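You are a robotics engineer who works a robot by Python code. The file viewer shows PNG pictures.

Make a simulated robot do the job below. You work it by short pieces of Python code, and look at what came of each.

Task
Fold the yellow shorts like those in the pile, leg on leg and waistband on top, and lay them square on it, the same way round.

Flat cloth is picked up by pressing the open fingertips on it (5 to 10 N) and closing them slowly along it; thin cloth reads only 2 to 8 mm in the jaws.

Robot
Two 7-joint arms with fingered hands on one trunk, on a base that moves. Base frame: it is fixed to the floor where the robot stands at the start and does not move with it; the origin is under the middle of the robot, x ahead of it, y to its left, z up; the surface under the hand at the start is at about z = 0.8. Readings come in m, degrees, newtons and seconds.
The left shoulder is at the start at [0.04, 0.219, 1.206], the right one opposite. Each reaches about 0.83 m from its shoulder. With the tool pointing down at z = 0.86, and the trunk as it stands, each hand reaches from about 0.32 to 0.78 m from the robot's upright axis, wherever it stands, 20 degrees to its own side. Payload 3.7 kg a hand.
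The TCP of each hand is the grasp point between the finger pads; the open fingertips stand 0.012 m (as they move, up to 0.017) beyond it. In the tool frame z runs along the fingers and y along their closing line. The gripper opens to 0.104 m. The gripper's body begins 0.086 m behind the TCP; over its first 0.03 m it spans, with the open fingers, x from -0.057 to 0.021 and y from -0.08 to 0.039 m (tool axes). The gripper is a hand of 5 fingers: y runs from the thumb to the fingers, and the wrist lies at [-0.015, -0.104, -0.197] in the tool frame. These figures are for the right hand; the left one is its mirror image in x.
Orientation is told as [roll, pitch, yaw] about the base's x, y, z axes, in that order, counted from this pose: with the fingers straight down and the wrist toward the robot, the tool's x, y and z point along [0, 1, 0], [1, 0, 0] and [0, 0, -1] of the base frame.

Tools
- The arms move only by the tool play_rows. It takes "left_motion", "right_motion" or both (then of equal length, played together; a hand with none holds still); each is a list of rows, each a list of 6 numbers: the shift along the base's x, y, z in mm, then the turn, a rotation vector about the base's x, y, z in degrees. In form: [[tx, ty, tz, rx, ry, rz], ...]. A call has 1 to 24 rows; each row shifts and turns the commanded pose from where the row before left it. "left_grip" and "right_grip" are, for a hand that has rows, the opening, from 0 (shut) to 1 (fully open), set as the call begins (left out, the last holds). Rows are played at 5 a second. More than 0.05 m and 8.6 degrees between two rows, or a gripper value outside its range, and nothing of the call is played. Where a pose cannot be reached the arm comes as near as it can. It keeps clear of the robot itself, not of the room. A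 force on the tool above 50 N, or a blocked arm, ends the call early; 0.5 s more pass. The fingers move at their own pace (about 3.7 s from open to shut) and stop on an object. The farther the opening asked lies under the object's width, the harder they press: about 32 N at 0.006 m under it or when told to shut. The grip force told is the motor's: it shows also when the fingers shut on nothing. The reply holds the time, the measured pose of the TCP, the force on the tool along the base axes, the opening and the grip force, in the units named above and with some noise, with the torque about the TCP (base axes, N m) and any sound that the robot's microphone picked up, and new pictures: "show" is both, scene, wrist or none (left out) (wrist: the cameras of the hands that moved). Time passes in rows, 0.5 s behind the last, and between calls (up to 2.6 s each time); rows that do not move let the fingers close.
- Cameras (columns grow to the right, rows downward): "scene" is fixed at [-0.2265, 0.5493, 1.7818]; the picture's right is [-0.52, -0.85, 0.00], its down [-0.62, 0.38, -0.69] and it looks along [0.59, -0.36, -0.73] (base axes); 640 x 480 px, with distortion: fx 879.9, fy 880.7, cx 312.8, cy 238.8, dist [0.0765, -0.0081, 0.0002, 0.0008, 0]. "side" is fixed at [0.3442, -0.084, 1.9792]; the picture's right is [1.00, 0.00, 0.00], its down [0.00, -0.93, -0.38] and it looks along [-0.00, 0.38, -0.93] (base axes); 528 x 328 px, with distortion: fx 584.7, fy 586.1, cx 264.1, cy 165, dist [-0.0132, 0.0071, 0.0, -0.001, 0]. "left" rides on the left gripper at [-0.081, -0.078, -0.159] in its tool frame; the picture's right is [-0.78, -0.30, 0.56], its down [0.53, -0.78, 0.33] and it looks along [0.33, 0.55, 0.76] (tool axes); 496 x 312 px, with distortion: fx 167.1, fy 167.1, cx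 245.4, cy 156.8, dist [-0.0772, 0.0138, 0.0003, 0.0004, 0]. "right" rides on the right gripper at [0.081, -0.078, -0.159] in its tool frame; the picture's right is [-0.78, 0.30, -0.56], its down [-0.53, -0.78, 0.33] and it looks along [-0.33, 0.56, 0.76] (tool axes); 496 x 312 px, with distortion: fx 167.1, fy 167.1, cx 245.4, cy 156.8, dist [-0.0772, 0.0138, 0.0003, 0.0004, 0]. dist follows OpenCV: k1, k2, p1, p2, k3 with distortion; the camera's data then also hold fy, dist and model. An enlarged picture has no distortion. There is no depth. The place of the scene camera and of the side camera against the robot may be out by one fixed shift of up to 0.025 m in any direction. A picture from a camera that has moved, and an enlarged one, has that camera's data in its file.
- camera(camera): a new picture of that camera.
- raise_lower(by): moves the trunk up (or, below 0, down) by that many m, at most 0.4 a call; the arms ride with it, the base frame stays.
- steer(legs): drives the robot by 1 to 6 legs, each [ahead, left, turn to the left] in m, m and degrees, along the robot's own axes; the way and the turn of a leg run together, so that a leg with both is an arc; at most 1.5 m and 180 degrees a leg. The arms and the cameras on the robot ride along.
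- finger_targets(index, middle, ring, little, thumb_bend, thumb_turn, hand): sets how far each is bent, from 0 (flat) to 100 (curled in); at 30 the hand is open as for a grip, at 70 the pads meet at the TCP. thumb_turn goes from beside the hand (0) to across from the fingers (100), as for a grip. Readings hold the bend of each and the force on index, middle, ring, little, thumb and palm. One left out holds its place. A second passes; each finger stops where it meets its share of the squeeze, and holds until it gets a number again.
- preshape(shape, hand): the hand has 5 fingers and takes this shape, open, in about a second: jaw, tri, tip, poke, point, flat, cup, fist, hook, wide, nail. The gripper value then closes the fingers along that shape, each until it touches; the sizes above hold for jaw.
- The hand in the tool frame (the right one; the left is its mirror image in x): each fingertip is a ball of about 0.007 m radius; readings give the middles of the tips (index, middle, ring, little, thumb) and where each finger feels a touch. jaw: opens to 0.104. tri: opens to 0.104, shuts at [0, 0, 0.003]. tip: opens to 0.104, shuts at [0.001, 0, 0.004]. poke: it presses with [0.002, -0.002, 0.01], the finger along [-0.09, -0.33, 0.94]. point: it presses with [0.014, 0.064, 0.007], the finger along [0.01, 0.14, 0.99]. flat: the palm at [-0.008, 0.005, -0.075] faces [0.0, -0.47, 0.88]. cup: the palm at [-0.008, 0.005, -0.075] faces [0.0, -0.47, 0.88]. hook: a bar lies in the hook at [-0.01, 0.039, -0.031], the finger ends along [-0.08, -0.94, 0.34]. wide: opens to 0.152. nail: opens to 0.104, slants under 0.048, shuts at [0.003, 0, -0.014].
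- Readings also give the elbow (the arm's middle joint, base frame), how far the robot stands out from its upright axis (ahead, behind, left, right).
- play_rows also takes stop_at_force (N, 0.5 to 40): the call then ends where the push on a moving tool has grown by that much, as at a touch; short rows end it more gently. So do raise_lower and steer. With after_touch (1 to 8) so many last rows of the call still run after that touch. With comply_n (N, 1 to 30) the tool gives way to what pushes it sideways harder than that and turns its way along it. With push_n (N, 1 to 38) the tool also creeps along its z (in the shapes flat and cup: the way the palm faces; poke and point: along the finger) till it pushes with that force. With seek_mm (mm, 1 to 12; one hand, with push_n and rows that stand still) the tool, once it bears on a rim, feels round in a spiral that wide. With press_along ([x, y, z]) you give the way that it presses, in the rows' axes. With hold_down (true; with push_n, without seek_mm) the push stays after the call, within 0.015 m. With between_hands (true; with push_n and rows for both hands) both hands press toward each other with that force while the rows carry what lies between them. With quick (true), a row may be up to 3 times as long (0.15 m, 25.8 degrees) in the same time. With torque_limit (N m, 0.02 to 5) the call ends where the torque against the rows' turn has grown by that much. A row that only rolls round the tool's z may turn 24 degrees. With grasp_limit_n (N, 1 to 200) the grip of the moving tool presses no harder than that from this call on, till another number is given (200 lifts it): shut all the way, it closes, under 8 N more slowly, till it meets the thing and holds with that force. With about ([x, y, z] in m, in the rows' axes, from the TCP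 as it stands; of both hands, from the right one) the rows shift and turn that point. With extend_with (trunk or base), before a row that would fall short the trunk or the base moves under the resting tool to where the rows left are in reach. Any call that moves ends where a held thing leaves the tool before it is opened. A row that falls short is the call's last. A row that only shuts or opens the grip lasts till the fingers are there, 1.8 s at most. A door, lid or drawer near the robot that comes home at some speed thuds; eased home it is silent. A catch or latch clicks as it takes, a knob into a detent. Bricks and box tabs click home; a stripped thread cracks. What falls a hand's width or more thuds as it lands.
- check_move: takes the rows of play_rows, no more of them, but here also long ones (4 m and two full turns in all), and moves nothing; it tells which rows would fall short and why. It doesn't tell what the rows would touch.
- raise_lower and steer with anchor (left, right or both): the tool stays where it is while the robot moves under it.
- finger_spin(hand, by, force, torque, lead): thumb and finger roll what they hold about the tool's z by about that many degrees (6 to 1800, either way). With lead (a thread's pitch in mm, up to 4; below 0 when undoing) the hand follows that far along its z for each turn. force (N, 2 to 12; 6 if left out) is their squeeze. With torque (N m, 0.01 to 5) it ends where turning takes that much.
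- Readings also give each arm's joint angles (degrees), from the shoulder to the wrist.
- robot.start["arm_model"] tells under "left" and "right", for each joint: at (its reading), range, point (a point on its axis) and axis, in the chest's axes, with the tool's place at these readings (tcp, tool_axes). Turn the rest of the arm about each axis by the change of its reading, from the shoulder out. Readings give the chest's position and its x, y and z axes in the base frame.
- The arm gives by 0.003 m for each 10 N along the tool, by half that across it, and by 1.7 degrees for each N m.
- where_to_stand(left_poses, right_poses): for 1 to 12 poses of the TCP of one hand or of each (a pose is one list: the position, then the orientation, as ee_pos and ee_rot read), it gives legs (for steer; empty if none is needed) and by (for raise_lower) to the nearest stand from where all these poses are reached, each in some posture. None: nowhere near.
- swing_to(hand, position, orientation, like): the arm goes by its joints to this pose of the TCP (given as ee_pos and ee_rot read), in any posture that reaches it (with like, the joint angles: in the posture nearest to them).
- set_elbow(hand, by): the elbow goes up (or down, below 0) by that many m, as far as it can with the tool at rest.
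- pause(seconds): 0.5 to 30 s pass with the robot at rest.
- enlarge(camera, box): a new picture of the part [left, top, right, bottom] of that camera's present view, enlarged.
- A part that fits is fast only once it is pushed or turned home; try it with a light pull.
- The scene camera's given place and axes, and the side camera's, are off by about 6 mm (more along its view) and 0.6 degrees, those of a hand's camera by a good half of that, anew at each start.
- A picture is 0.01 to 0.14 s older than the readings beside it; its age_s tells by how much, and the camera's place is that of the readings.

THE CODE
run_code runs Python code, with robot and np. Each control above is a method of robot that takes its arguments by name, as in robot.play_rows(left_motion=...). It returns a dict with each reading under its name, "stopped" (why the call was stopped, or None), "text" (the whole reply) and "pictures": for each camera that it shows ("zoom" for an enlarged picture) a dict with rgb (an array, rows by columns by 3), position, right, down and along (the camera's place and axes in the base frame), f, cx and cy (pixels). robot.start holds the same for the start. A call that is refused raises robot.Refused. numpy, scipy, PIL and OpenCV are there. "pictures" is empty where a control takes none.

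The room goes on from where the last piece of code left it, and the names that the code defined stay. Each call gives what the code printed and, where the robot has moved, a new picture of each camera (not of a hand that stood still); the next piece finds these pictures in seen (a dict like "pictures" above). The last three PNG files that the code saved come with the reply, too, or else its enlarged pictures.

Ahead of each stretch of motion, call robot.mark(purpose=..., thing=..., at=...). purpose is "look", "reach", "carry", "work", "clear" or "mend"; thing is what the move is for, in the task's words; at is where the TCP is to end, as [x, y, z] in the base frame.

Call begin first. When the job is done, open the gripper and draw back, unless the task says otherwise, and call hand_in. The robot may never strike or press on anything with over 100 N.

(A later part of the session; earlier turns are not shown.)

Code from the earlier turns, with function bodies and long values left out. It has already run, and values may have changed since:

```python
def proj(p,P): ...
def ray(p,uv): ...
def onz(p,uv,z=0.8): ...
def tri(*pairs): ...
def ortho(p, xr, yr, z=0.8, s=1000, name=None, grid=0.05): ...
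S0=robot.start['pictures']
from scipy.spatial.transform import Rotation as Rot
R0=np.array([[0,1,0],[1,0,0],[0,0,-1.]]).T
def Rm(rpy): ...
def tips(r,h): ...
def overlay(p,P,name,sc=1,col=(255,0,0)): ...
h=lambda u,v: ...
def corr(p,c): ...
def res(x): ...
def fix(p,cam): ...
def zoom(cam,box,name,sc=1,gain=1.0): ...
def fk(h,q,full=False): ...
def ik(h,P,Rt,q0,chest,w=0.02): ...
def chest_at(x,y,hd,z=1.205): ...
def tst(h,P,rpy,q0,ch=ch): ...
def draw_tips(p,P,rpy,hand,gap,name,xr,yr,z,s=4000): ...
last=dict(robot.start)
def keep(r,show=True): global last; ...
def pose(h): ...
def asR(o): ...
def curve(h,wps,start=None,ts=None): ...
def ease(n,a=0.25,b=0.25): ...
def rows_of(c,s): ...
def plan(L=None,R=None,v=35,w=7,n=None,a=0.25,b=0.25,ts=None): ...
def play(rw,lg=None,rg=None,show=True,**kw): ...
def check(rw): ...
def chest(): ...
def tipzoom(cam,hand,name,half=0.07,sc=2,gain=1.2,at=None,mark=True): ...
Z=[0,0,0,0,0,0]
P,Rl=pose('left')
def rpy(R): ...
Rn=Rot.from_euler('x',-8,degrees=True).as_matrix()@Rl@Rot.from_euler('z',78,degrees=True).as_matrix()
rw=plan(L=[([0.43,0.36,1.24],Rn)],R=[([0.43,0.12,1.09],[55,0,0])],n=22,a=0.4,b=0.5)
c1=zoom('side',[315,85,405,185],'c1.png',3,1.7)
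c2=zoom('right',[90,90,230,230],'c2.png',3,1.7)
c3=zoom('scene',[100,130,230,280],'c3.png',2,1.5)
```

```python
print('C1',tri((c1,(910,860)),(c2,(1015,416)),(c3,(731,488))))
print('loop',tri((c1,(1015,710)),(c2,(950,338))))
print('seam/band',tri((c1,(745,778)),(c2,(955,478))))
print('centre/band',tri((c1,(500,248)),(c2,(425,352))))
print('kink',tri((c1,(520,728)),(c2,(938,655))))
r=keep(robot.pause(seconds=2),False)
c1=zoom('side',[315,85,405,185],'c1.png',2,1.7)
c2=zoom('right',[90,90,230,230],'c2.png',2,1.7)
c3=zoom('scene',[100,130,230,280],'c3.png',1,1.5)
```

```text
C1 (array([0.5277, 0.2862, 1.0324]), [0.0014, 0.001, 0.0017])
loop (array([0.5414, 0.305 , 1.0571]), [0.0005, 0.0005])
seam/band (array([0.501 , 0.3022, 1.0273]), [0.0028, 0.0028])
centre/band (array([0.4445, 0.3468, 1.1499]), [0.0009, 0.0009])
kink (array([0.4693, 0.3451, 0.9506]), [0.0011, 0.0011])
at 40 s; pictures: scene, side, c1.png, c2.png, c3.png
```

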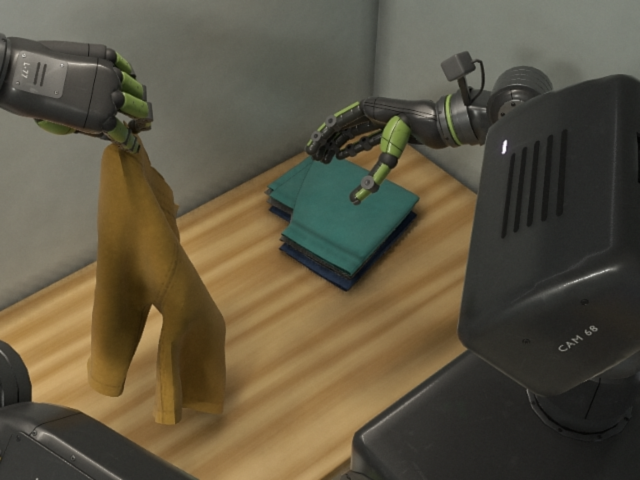

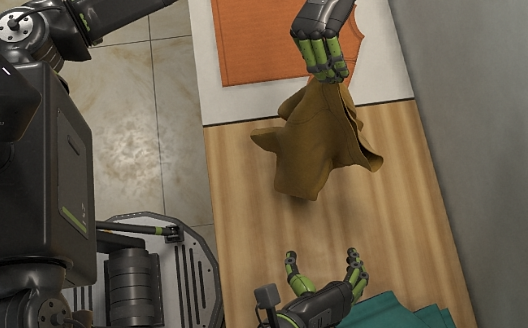

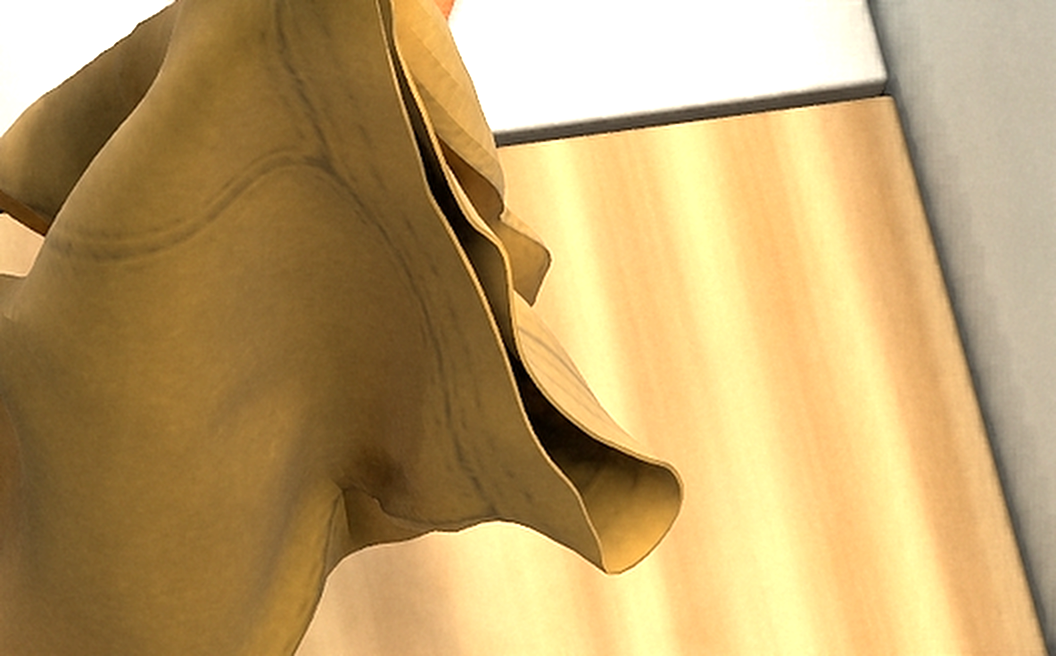

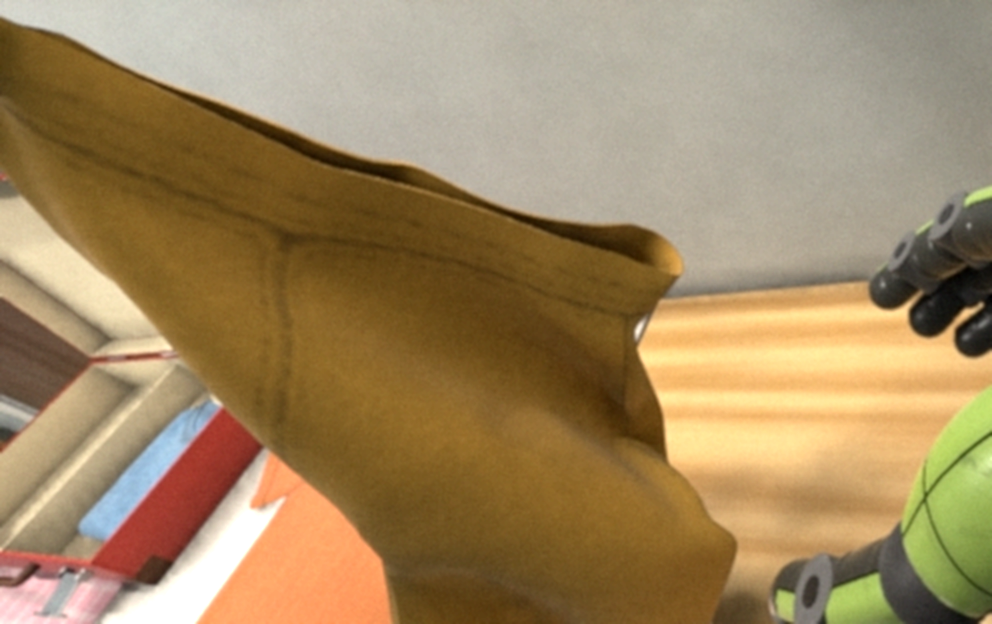

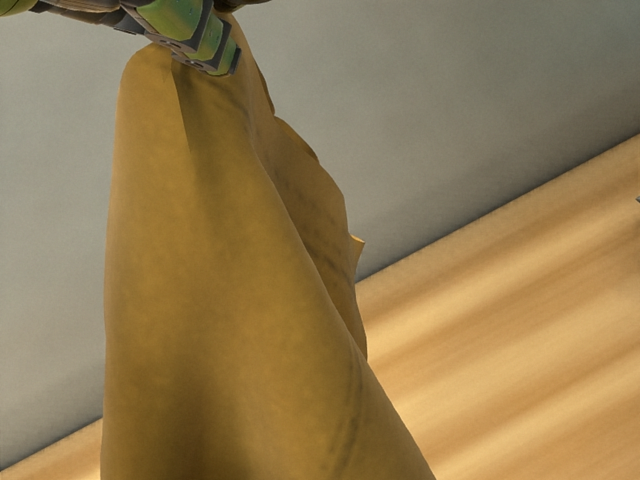

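```python
def unit(v): v=np.array(v,float); return v/np.linalg.norm(v)
def frame(z,y):
    z=unit(z); y=np.array(y,float); y=unit(y-(y@z)*z); return np.array([np.cross(y,z),y,z]).T
C1=np.array([0.5277,0.2862,1.0324]); s_=unit([-0.85,0.51,-0.16]); n_=unit([0.52,0.85,-0.08]); e2=np.cross(n_,s_); print(e2)
G2=C1+0.016*s_+0.014*e2+0.007*n_; print(G2)
for yaw in(35,45,55):
  for a in(15,30):
    ya=np.radians(yaw); aa=np.radians(a+5)
    Rg=frame([-np.sin(ya)*np.cos(aa),np.cos(ya)*np.cos(aa),-np.sin(aa)],[np.cos(ya),np.sin(ya),0])
    q=tst('right',G2.round(3).tolist(),rpy(Rg).tolist(),last['right_joint angles'],chest())
    q=tst('right',(G2-0.06*Rg[:,2]).round(3).tolist(),rpy(Rg).tolist(),q,chest())
```

```text
[-0.09484527  0.1506366   0.98401963]
[0.51646886 0.30238774 1.04306651]
right [0.516, 0.302, 1.043] [70.0, 0.0, 35.0] [ 47.  -3.   3.  65.  66. -86.  12.] err 0.0 0.0 elbow [0.26 0.05 1.  ]
right [0.549, 0.256, 1.064] [70.0, 0.0, 35.0] [ 55.   1.   6.  56.  69. -90.   9.] err 0.0 0.0 elbow [0.29 0.03 1.04]
right [0.516, 0.302, 1.043] [55.0, 0.0, 35.0] [ 50.  -1.  -5.  71.  59. -87.  14.] err 0.0 0.0 elbow [0.27 0.04 1.01]
right [0.545, 0.262, 1.077] [55.0, 0.0, 35.0] [ 57.   3.  -2.  64.  62. -91.  12.] err 0.0 0.0 elbow [0.3  0.02 1.05]
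right [0.516, 0.302, 1.043] [70.0, 0.0, 45.0] [ 56.  -4.   5.  49.  68. -93.   2.] err 0.0 0.0 elbow [0.29 0.06 1.04]
right [0.556, 0.263, 1.064] [70.0, 0.0, 45.0] [ 69.   1.   6.  27.  69. -93.  -8.] err 0.0 0.0 elbow [0.32 0.03 1.11]
right [0.516, 0.302, 1.043] [55.0, 0.0, 45.0] [ 56.  -2.  -3.  57.  62. -93.   3.] err 0.0 0.0 elbow [0.29 0.05 1.04]
right [0.551, 0.268, 1.077] [55.0, 0.0, 45.0] [ 66.   1.  -1.  44.  64. -94.  -2.] err 0.0 0.0 elbow [0.32 0.03 1.09]
right [0.516, 0.302, 1.043] [70.0, 0.0, 55.0] [ 71.  -4.  10.  18.  63. -97. -15.] err 0.1 0.1 elbow [0.32 0.06 1.12]
right [0.563, 0.27, 1.064] [70.0, 0.0, 55.0] [ 79.   1.  11.   8.  62. -93. -19.] err 13.6 5.8 elbow [0.34 0.03 1.16]
right [0.516, 0.302, 1.043] [55.0, 0.0, 55.0] [ 66.  -4.  -0.  39.  62. -97. -10.] err 0.0 0.0 elbow [0.31 0.06 1.09]
right [0.557, 0.274, 1.077] [55.0, 0.0, 55.0] [ 84.  -0.   1.   8.  62. -92. -23.] err 3.8 1.6 elbow [0.34 0.04 1.19]
at 40 s; pictures: none, as the robot has not moved
```

```python
O2=[68,0,42]; Rg=Rm(O2)
rw=plan(R=[([0.53,0.22,1.072],[65,0,32]),(G2-0.05*Rg[:,2],O2)],v=28,b=0.4)
check(rw)
robot.mark(purpose='reach',thing='first waist corner of the yellow shorts',at=G2.round(3).tolist())
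r=play(rw)
c1=tipzoom('side','right','c1.png',0.09,gain=1.6)
c2=tipzoom('right','right','c2.png',0.09,gain=1.6)
```

```text
9 rows: every row is in reach
right fingertips at the last pose, as now bent (base frame): [[0.577, 0.303, 1.066], [0.582, 0.299, 1.05], [0.589, 0.292, 1.037], [0.601, 0.278, 1.027], [0.51, 0.239, 1.061]]
left [0.4299 0.3598 1.2396] [33.4, -11.4, -138.2] F [-0.4, -0.5, -0.3] gap 0.0 gf 31.8 ff [0.1, 0.1, 0.0, 0.1, 0.0, 0.1] 
   q [89.0, 22.3, -42.8, 60.8, 123.9, -107.9, -94.6] elb [0.237, 0.582, 1.2137]
right [0.5472 0.2686 1.0616] [68.2, 0.1, 42.0] F [-3.6, 3.7, 2.2] gap 0.0767 gf 0.1 ff [0.0, 0.0, 0.0, 0.1, 0.0, 0.1] 
   q [60.8, 6.0, -8.5, 44.5, 82.1, -87.7, 2.6] elb [0.3081, 0.0101, 1.068]
t 42.1 stopped None base [-0.0497, 0.2081, 8.4] chest [-0.0464, 0.2103, 1.2042]
["right joints allow a turn about the tool's z of: [70.0, -20.0]"]
at 42 s; pictures: scene, right, side, c1.png, c2.png
```

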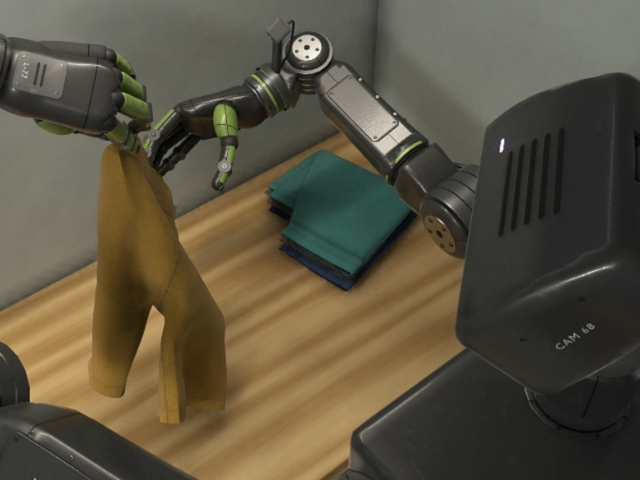

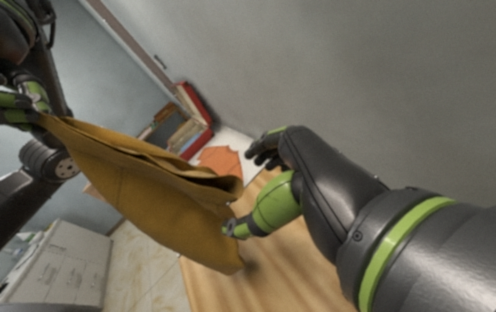

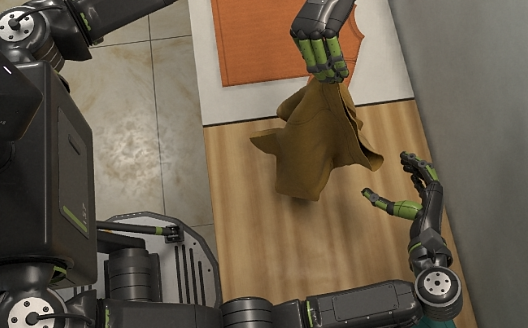

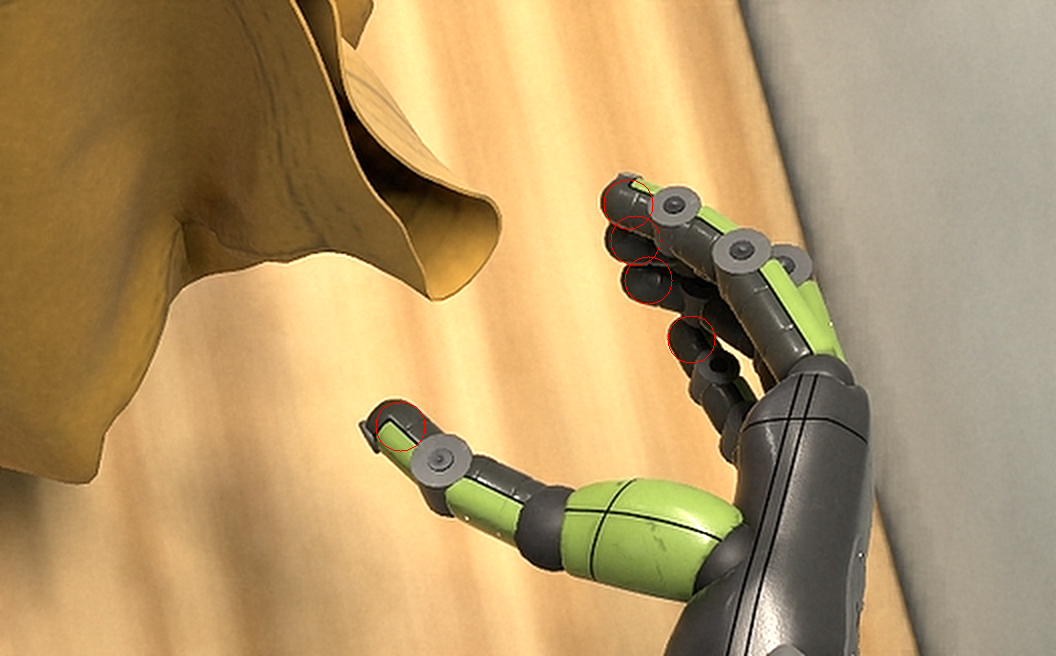

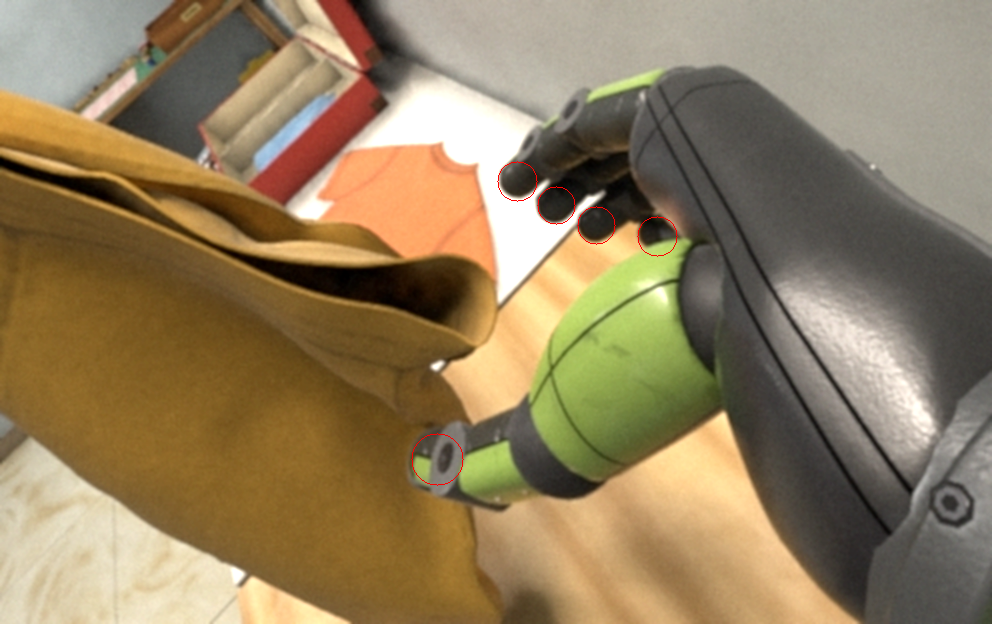

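```python
r=play(plan(R=[(G2+[0.0,0.001,0.001],O2)],v=15),rg=0.62,show=False)
r=play({'right':[Z]*11},rg=0.0)
print(last['right_fingertips'])
c1=tipzoom('side','right','c1.png',0.07,gain=1.6)
c2=tipzoom('right','right','c2.png',0.07,gain=1.6)
```

```text
left [0.4298 0.3599 1.2394] [33.4, -11.4, -138.3] F [-0.3, -0.6, -0.6] gap 0.0 gf 32.2 ff [0.0, 0.0, 0.1, 0.1, 0.1, 0.0] 
   q [89.0, 22.3, -42.8, 60.8, 123.9, -107.9, -94.6] elb [0.237, 0.582, 1.2137]
right [0.5163 0.3032 1.0446] [68.2, 0.2, 41.9] F [-3.4, 3.9, 2.7] gap 0.0 gf 31.5 ff [0.0, 0.0, 0.0, 0.0, 0.0, 0.0] 
   q [53.3, 3.4, -9.8, 56.3, 80.2, -84.6, 8.0] elb [0.286, 0.0221, 1.031]
t 48.5 stopped None base [-0.0497, 0.2082, 8.4] chest [-0.0465, 0.2105, 1.2042]
["right joints allow a turn about the tool's z of: [90.0, -30.0]"]
[[0.0063, 0.0041, 0.0043], [-0.0116, 0.0001, 0.0046], [-0.0275, -0.0002, 0.0007], [-0.0429, 0.0026, -0.0117], [0.0018, -0.0097, 0.0042]]
at 49 s; pictures: scene, right, side, c1.png, c2.png
```

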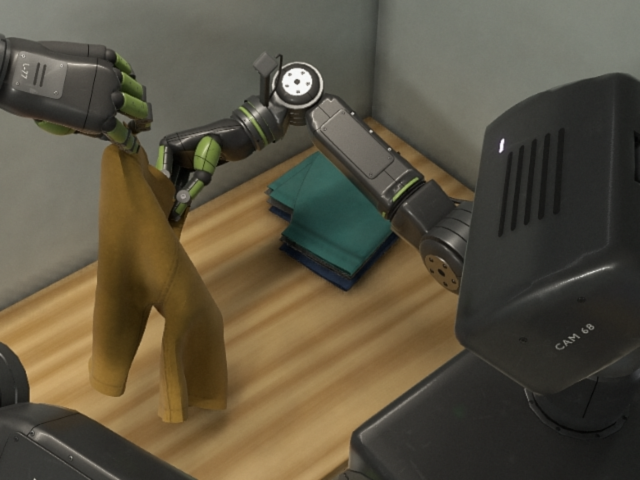

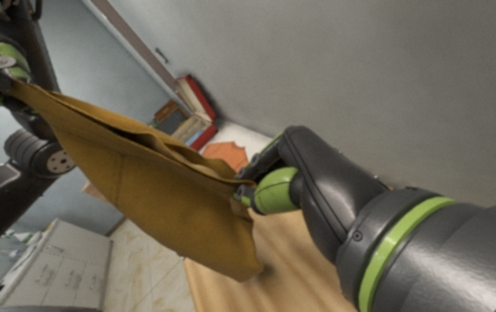

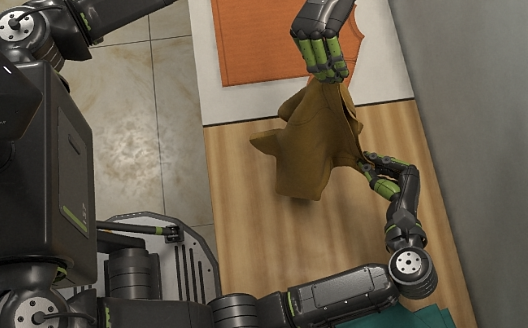

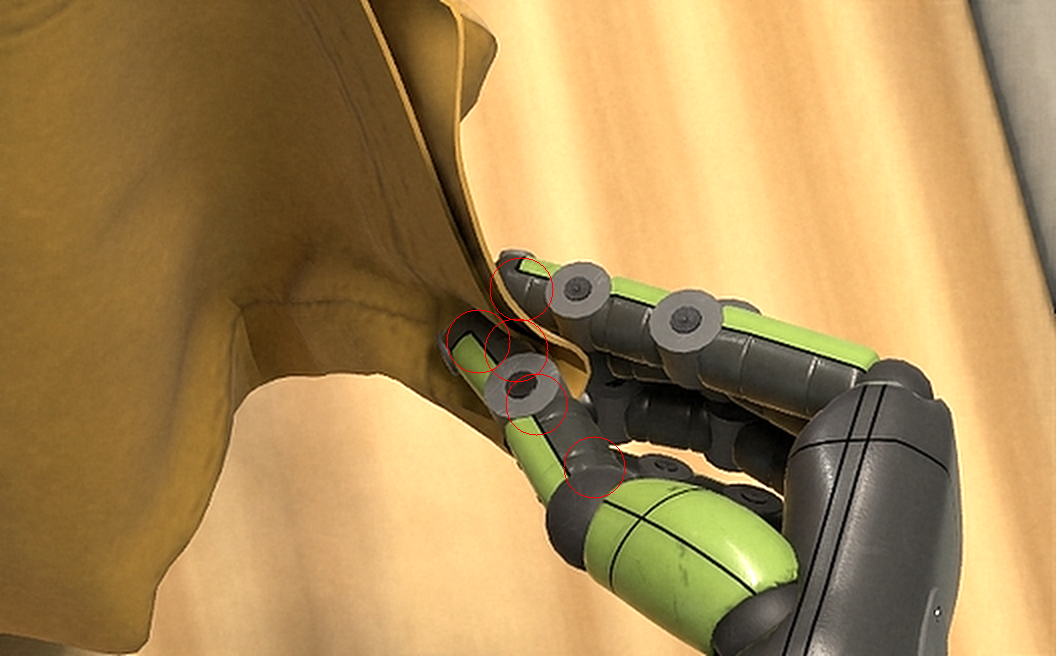

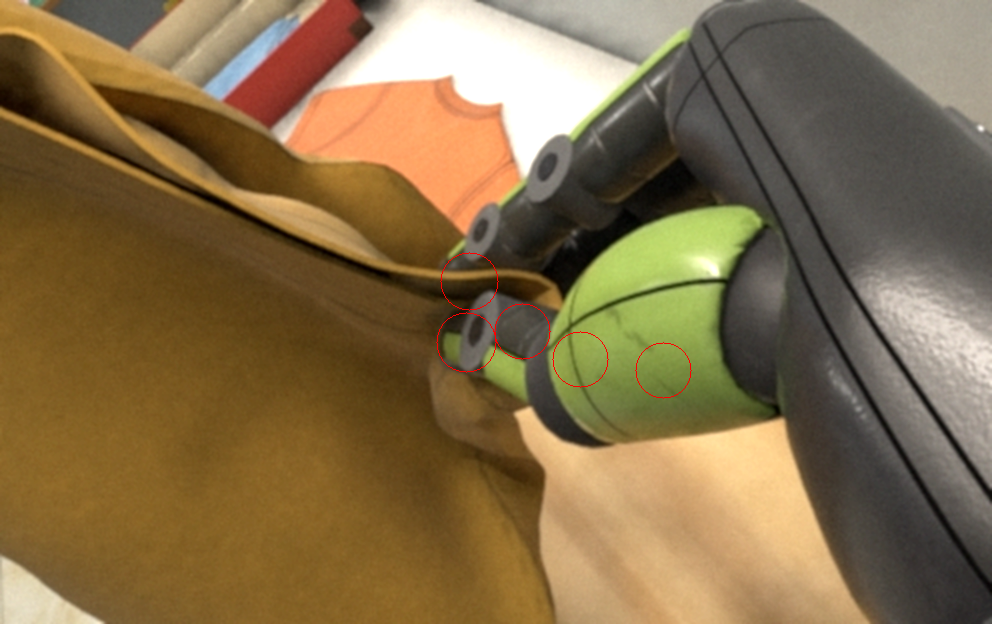

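```python
Lw=[([0.44,0.395,1.235],[18,-20,-110]),([0.45,0.42,1.23],[0,-28,-80])]
Rw=[([0.50,0.235,1.12],[45,-10,30]),([0.46,0.205,1.225],[15,-25,18])]
rw=plan(L=Lw,R=Rw,n=18,a=0.35,b=0.5,ts=[0,0.5,1])
check(rw)
def track(rw):
    out={}
    for h,x in rw.items(): out[h]=pose(h)[0]+np.cumsum(np.array(x)[:,:3],0)/1000
    return out
T=track(rw); print(np.linalg.norm(T['left']-T['right'],axis=1).round(3))
print({h:(np.linalg.norm(x[:,:3],axis=1).max(),np.linalg.norm(x[:,3:],axis=1).max()) for h,x in rw.items()})
q=tst('right',[0.46,0.205,1.225],[15,-25,18],last['right_joint angles'],chest())
q=tst('right',[0.46,0.21,1.27],[0,-30,10],q,chest())
```

```text
18 rows: every row is in reach
left fingertips at the last pose, as now bent (base frame): [[0.444, 0.413, 1.228], [0.463, 0.417, 1.228], [0.476, 0.423, 1.229], [0.491, 0.43, 1.241], [0.452, 0.423, 1.224]]
right fingertips at the last pose, as now bent (base frame): [[0.463, 0.214, 1.223], [0.466, 0.196, 1.218], [0.472, 0.181, 1.217], [0.476, 0.163, 1.226], [0.453, 0.205, 1.217]]
[0.219 0.218 0.216 0.213 0.211 0.209 0.208 0.206 0.206 0.205 0.206 0.207
 0.208 0.21  0.212 0.213 0.214 0.215]
{'left': (np.float64(5.897084964817605), np.float64(4.752129889697229)), 'right': (np.float64(17.607493875764856), np.float64(6.021053431758133))}
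right [0.46, 0.205, 1.225] [15, -25, 18] [  63.   14.  -20.  120.   34. -106.   38.] err 0.0 0.0 elbow [ 0.32 -0.03  1.08]
right [0.46, 0.21, 1.27] [0, -30, 10] [  87.   20.  -47.  117.   32. -112.   56.] err 0.0 0.0 elbow [ 0.34 -0.06  1.2 ]
at 49 s; pictures: scene, side
```

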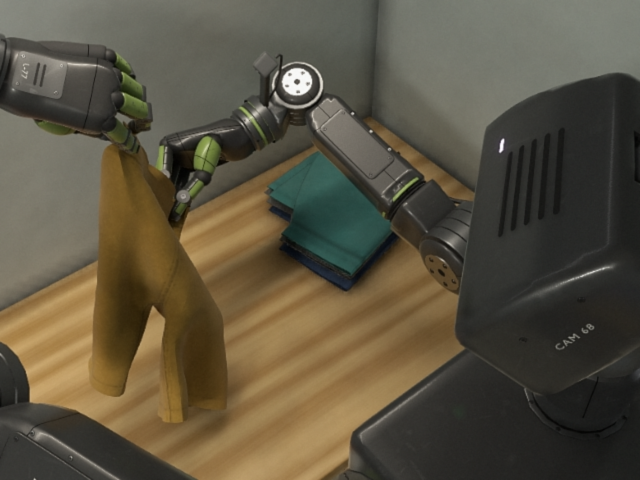

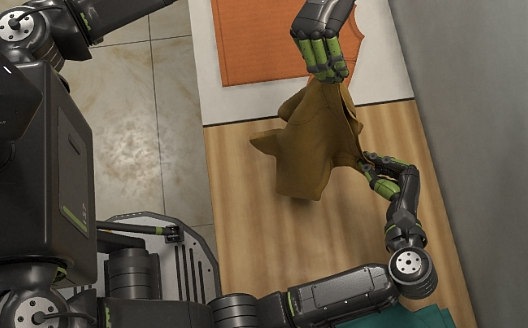

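```python
robot.mark(purpose='work',thing='yellow shorts (spread the waistband)',at=[0.46,0.205,1.225])
r=play(rw)
c1=zoom('side',[270,30,420,210],'c1.png',3,1.5)
c2=zoom('right',[0,100,280,312],'c2.png',2,1.5)
```

```text
left [0.449  0.4198 1.2303] [0.4, -27.8, -80.3] F [-0.3, -1.8, 0.4] gap 0.0 gf 31.8 ff [0.1, 0.0, 0.1, 0.0, 0.1, 0.0] 
   q [83.3, 36.1, -43.1, 69.6, 121.3, -87.5, -47.1] elb [0.1921, 0.6452, 1.189]
right [0.4596 0.205  1.2242] [14.8, -25.0, 18.3] F [-1.7, -0.1, -1.0] gap 0.0 gf 31.9 ff [0.0, 0.0, 0.1, 0.0, 0.0, 0.0] 
   q [68.8, 25.7, -29.7, 120.7, 43.4, -97.4, 48.8] elb [0.314, -0.0879, 1.1161]
t 52.9 stopped None base [-0.0497, 0.2082, 8.4] chest [-0.0474, 0.2106, 1.2044]
["left joints allow a turn about the tool's z of: [40.0, -210.0]", "right joints allow a turn about the tool's z of: [120.0, -210.0]"]
at 54 s; pictures: scene, right, left, side, c1.png, c2.png
```

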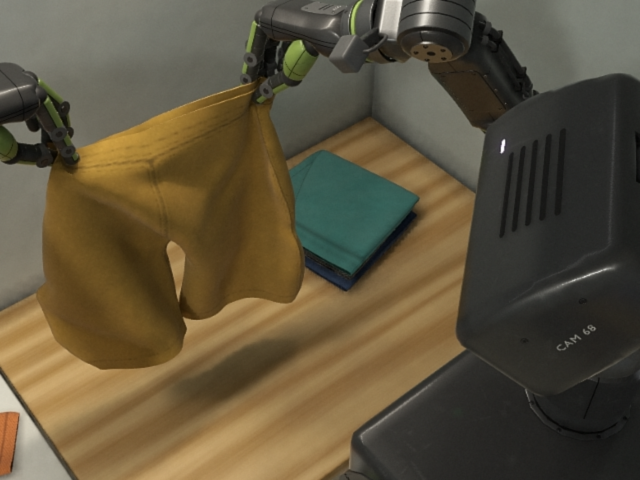

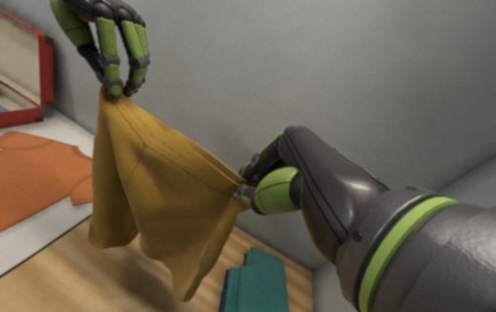

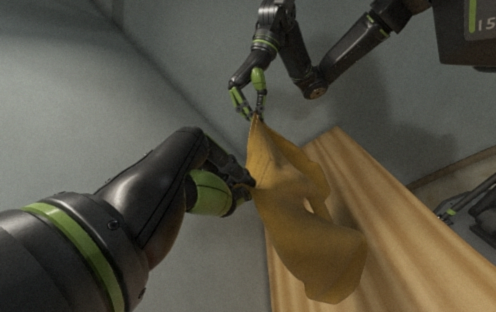

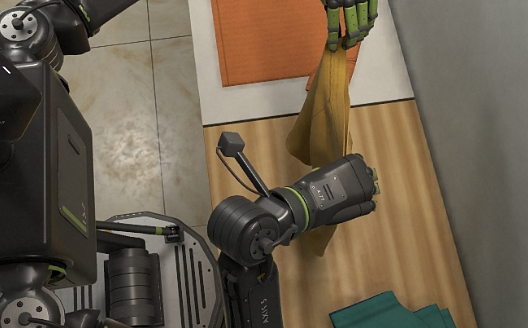

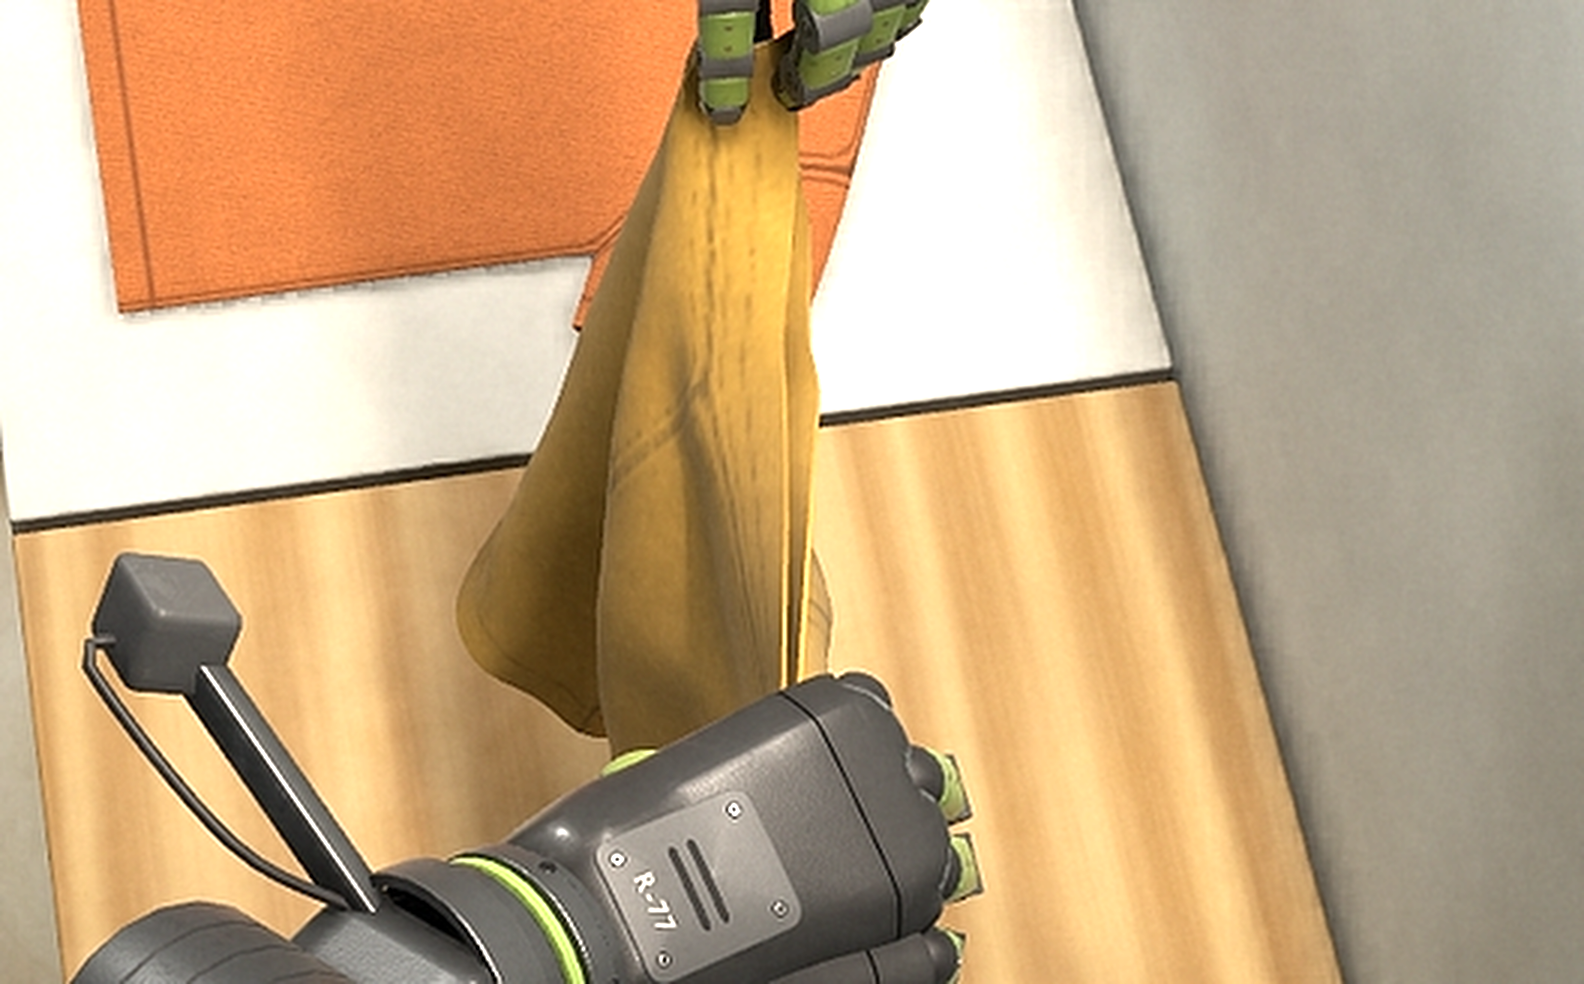

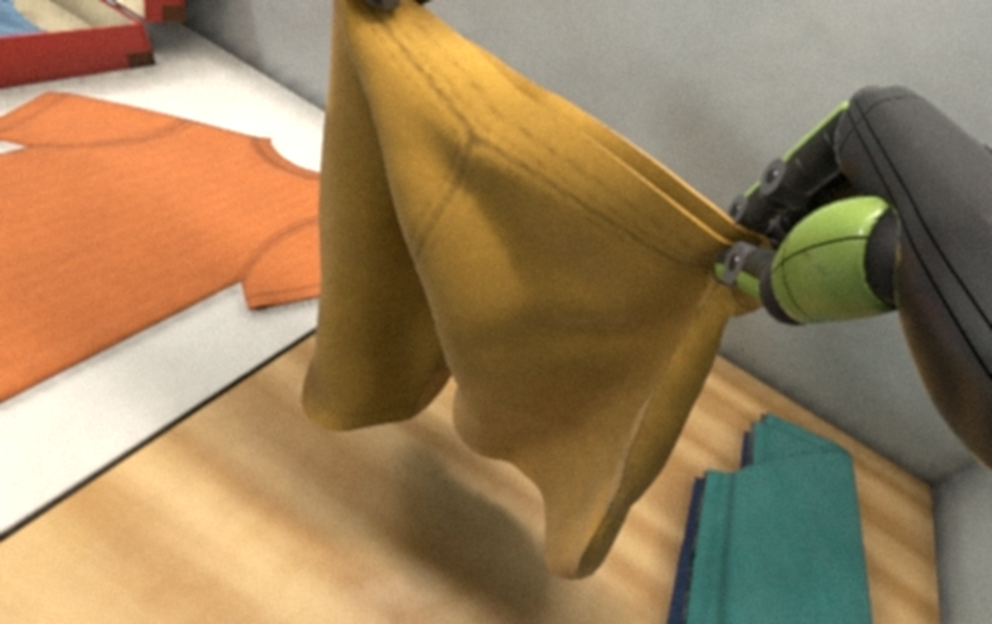

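```python
r=keep(robot.pause(seconds=1.5),False)
d1=zoom('scene',[20,60,330,390],'d1.png',2,1.5)
d2=zoom('left',[220,100,400,312],'d2.png',3,1.5)
d3=zoom('right',[60,70,280,312],'d3.png',3,1.5)
```

```text
at 57 s; pictures: scene, side, d1.png, d2.png, d3.png
```

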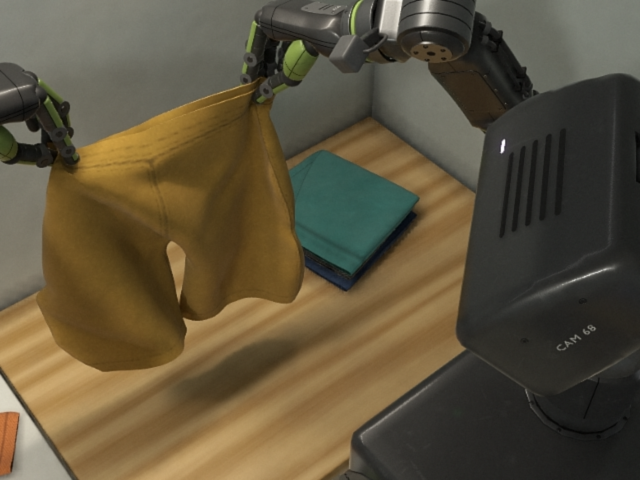

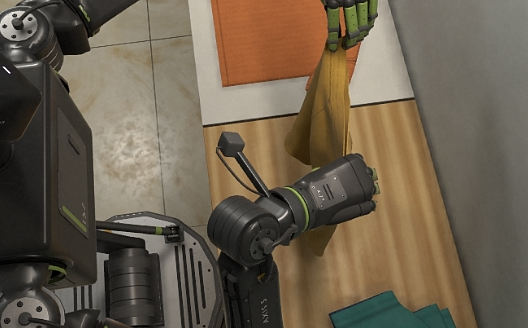

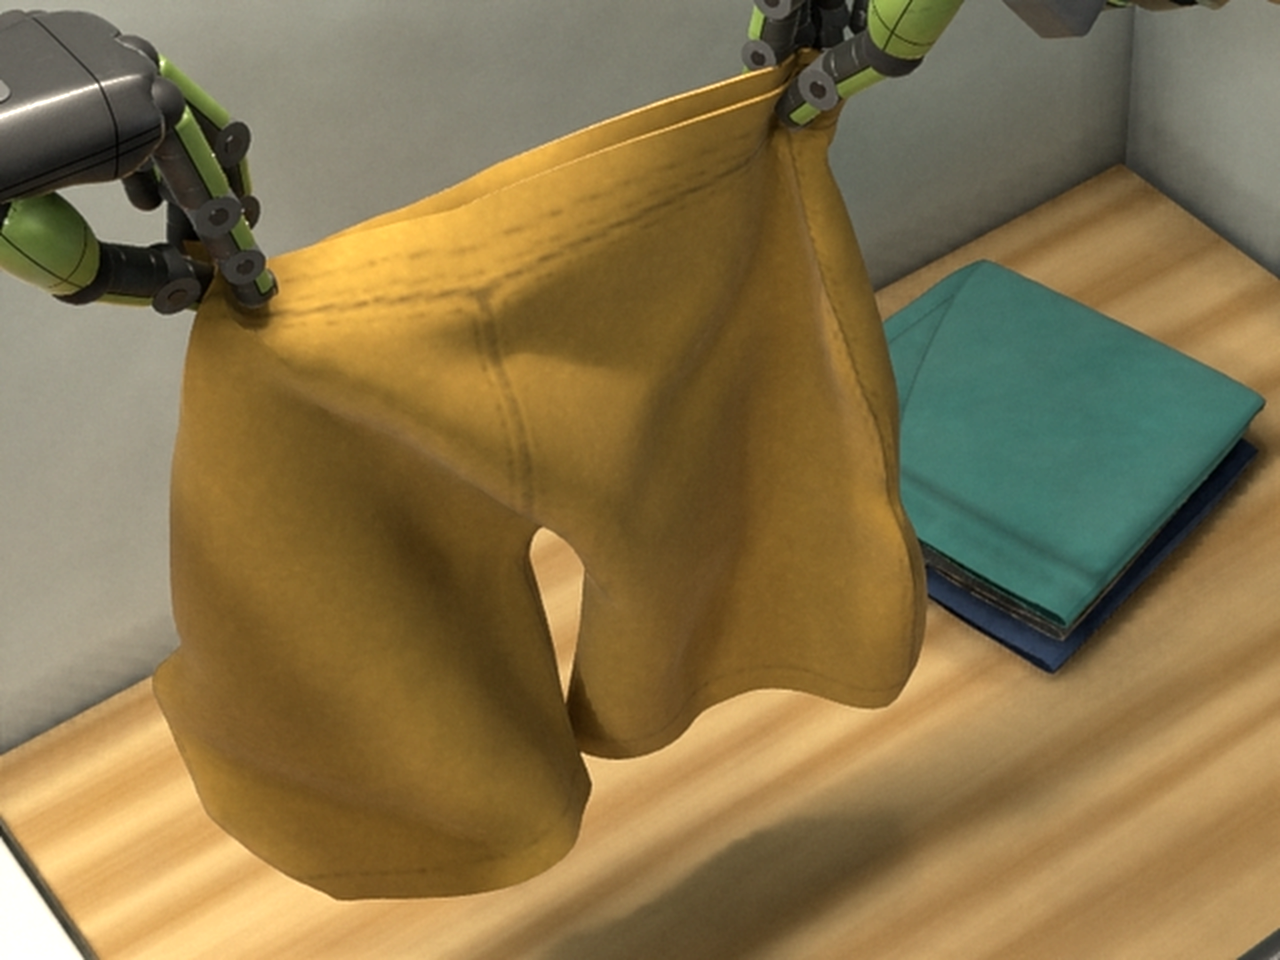

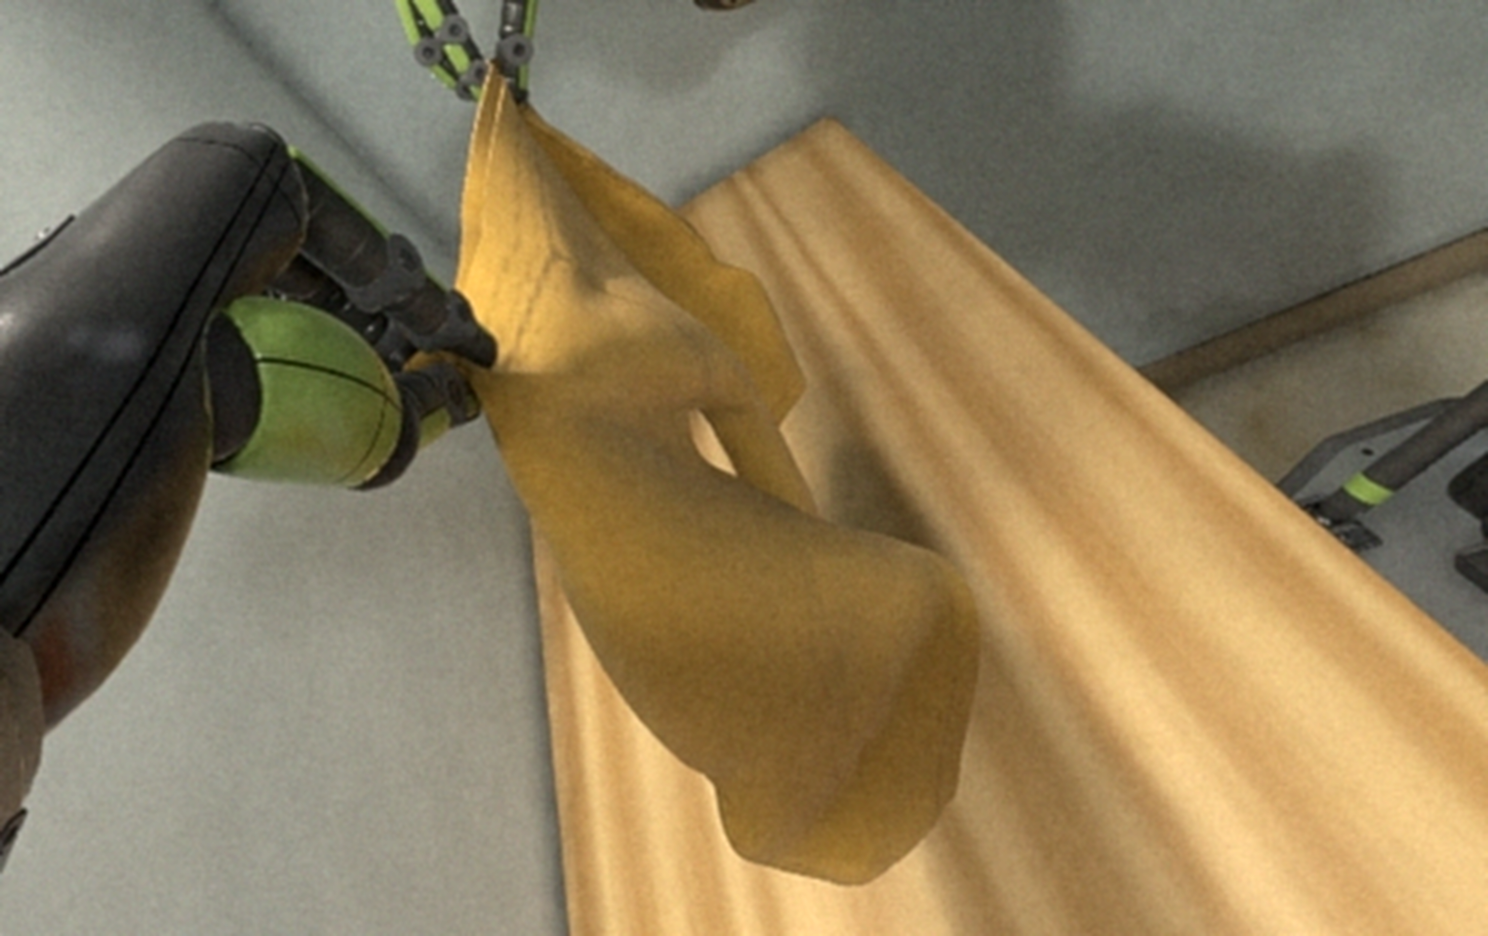

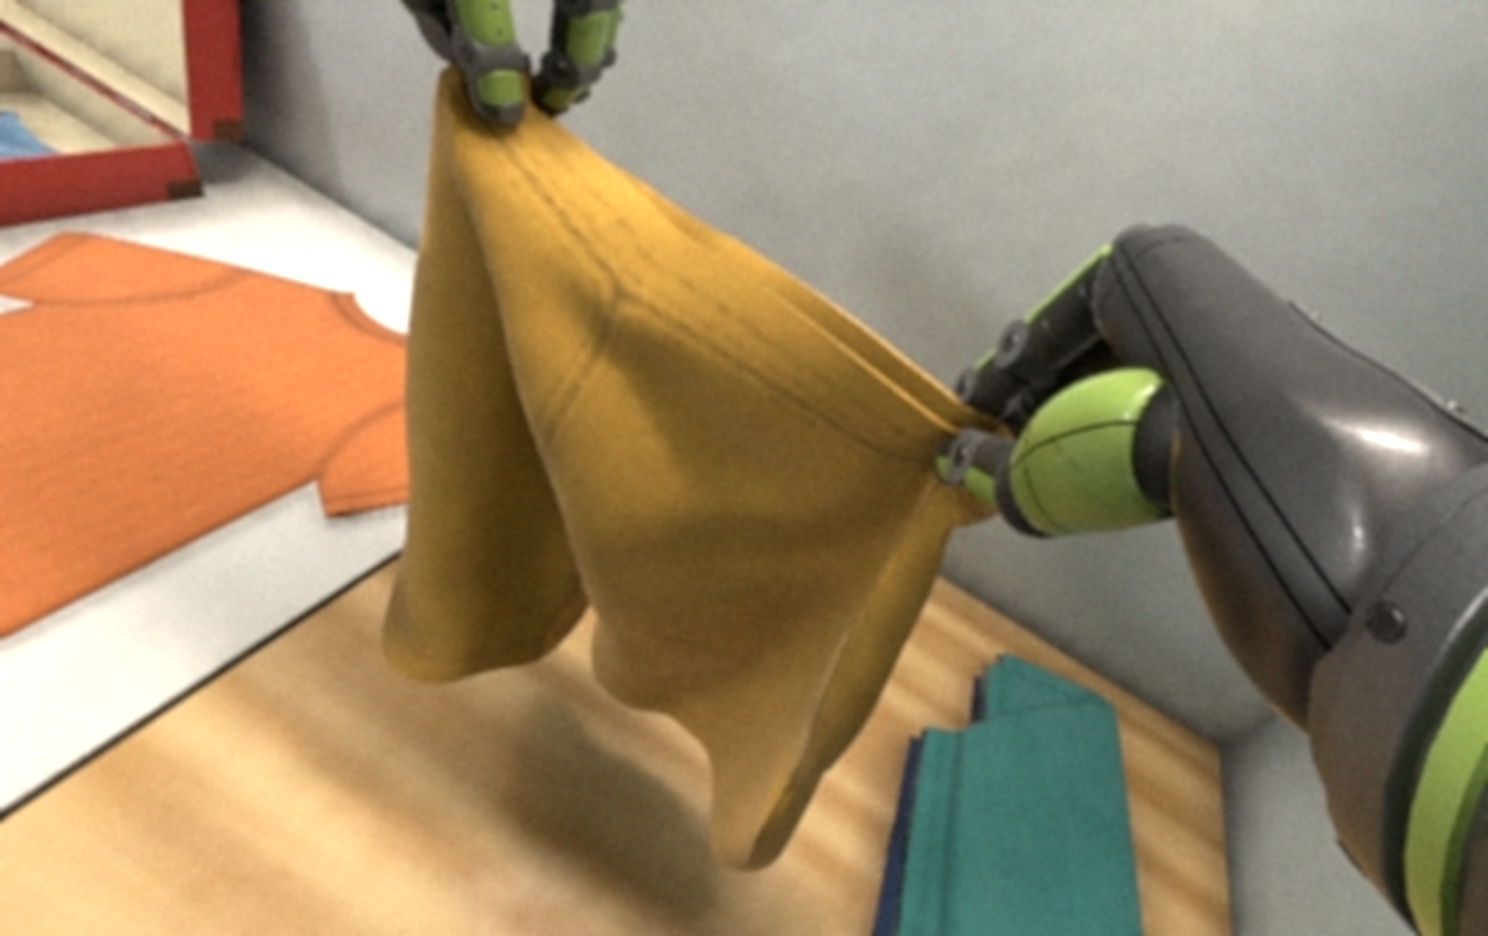

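```python
print('centre/band',tri((d1,(485,292)),(d3,(620,293)),(d2,(555,258))))
print('crotch',tri((d1,(542,527)),(d2,(695,410))))
print('hem L',tri((d1,(335,898)),(d2,(950,800))))
print('hip L',tri((d1,(155,680)),(d2,(730,845))))
print('hem R',tri((d1,(890,706)),(d3,(755,866)),(d2,(805,385))))
sd=fix(S0['side'],'side'); sc_=fix(S0['scene'],'scene')
A=onz(sd,[(202.5,127),(413.5,99.5),(224,327),(479,327)]); print(A.round(3))
print(onz(sc_,[(371,117),(540,240),(0,312),(325,475)]).round(3))
print('sleeve',onz(sd,[(341,103),(305,91),(222,87)]).round(3))
print('corner',onz(d2,[(830,118)]).round(3))
ex=unit(np.r_[(A[1]-A[0])[:2],0]); ey=np.array([-ex[1],ex[0],0]); print(ex, np.degrees(np.arctan2(ex[1],ex[0])), np.degrees(np.arctan2(*(A[0]-A[2])[[1,0]])))
```

```text
centre/band (array([0.4415, 0.3391, 1.197 ]), [0.0009, 0.0004, 0.0006])
crotch (array([0.4425, 0.3319, 1.0757]), [0.0018, 0.0018])
hem L (array([0.4191, 0.4494, 0.9434]), [0.0024, 0.0024])
hip L (array([0.4702, 0.4838, 1.047 ]), [0.0008, 0.0008])
hem R (array([0.4364, 0.1772, 0.8775]), [0.0071, 0.0061, 0.005])
[[0.198 0.485 0.8  ]
 [0.68  0.556 0.8  ]
 [0.258 0.049 0.8  ]
 [0.762 0.05  0.8  ]]
[[ 0.791 -0.185  0.8  ]
 [ 0.402 -0.241  0.8  ]
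 [ 0.694  0.52   0.8  ]
 [ 0.232  0.255  0.8  ]]
sleeve [[0.513 0.547 0.8  ]
 [0.431 0.578 0.8  ]
 [0.239 0.588 0.8  ]]
corner [[ 0.315 -0.256  0.8  ]]
[0.98938638 0.14530862 0.        ] 8.355151032560894 97.90051033992312
at 57 s; pictures: none, as the robot has not moved
```

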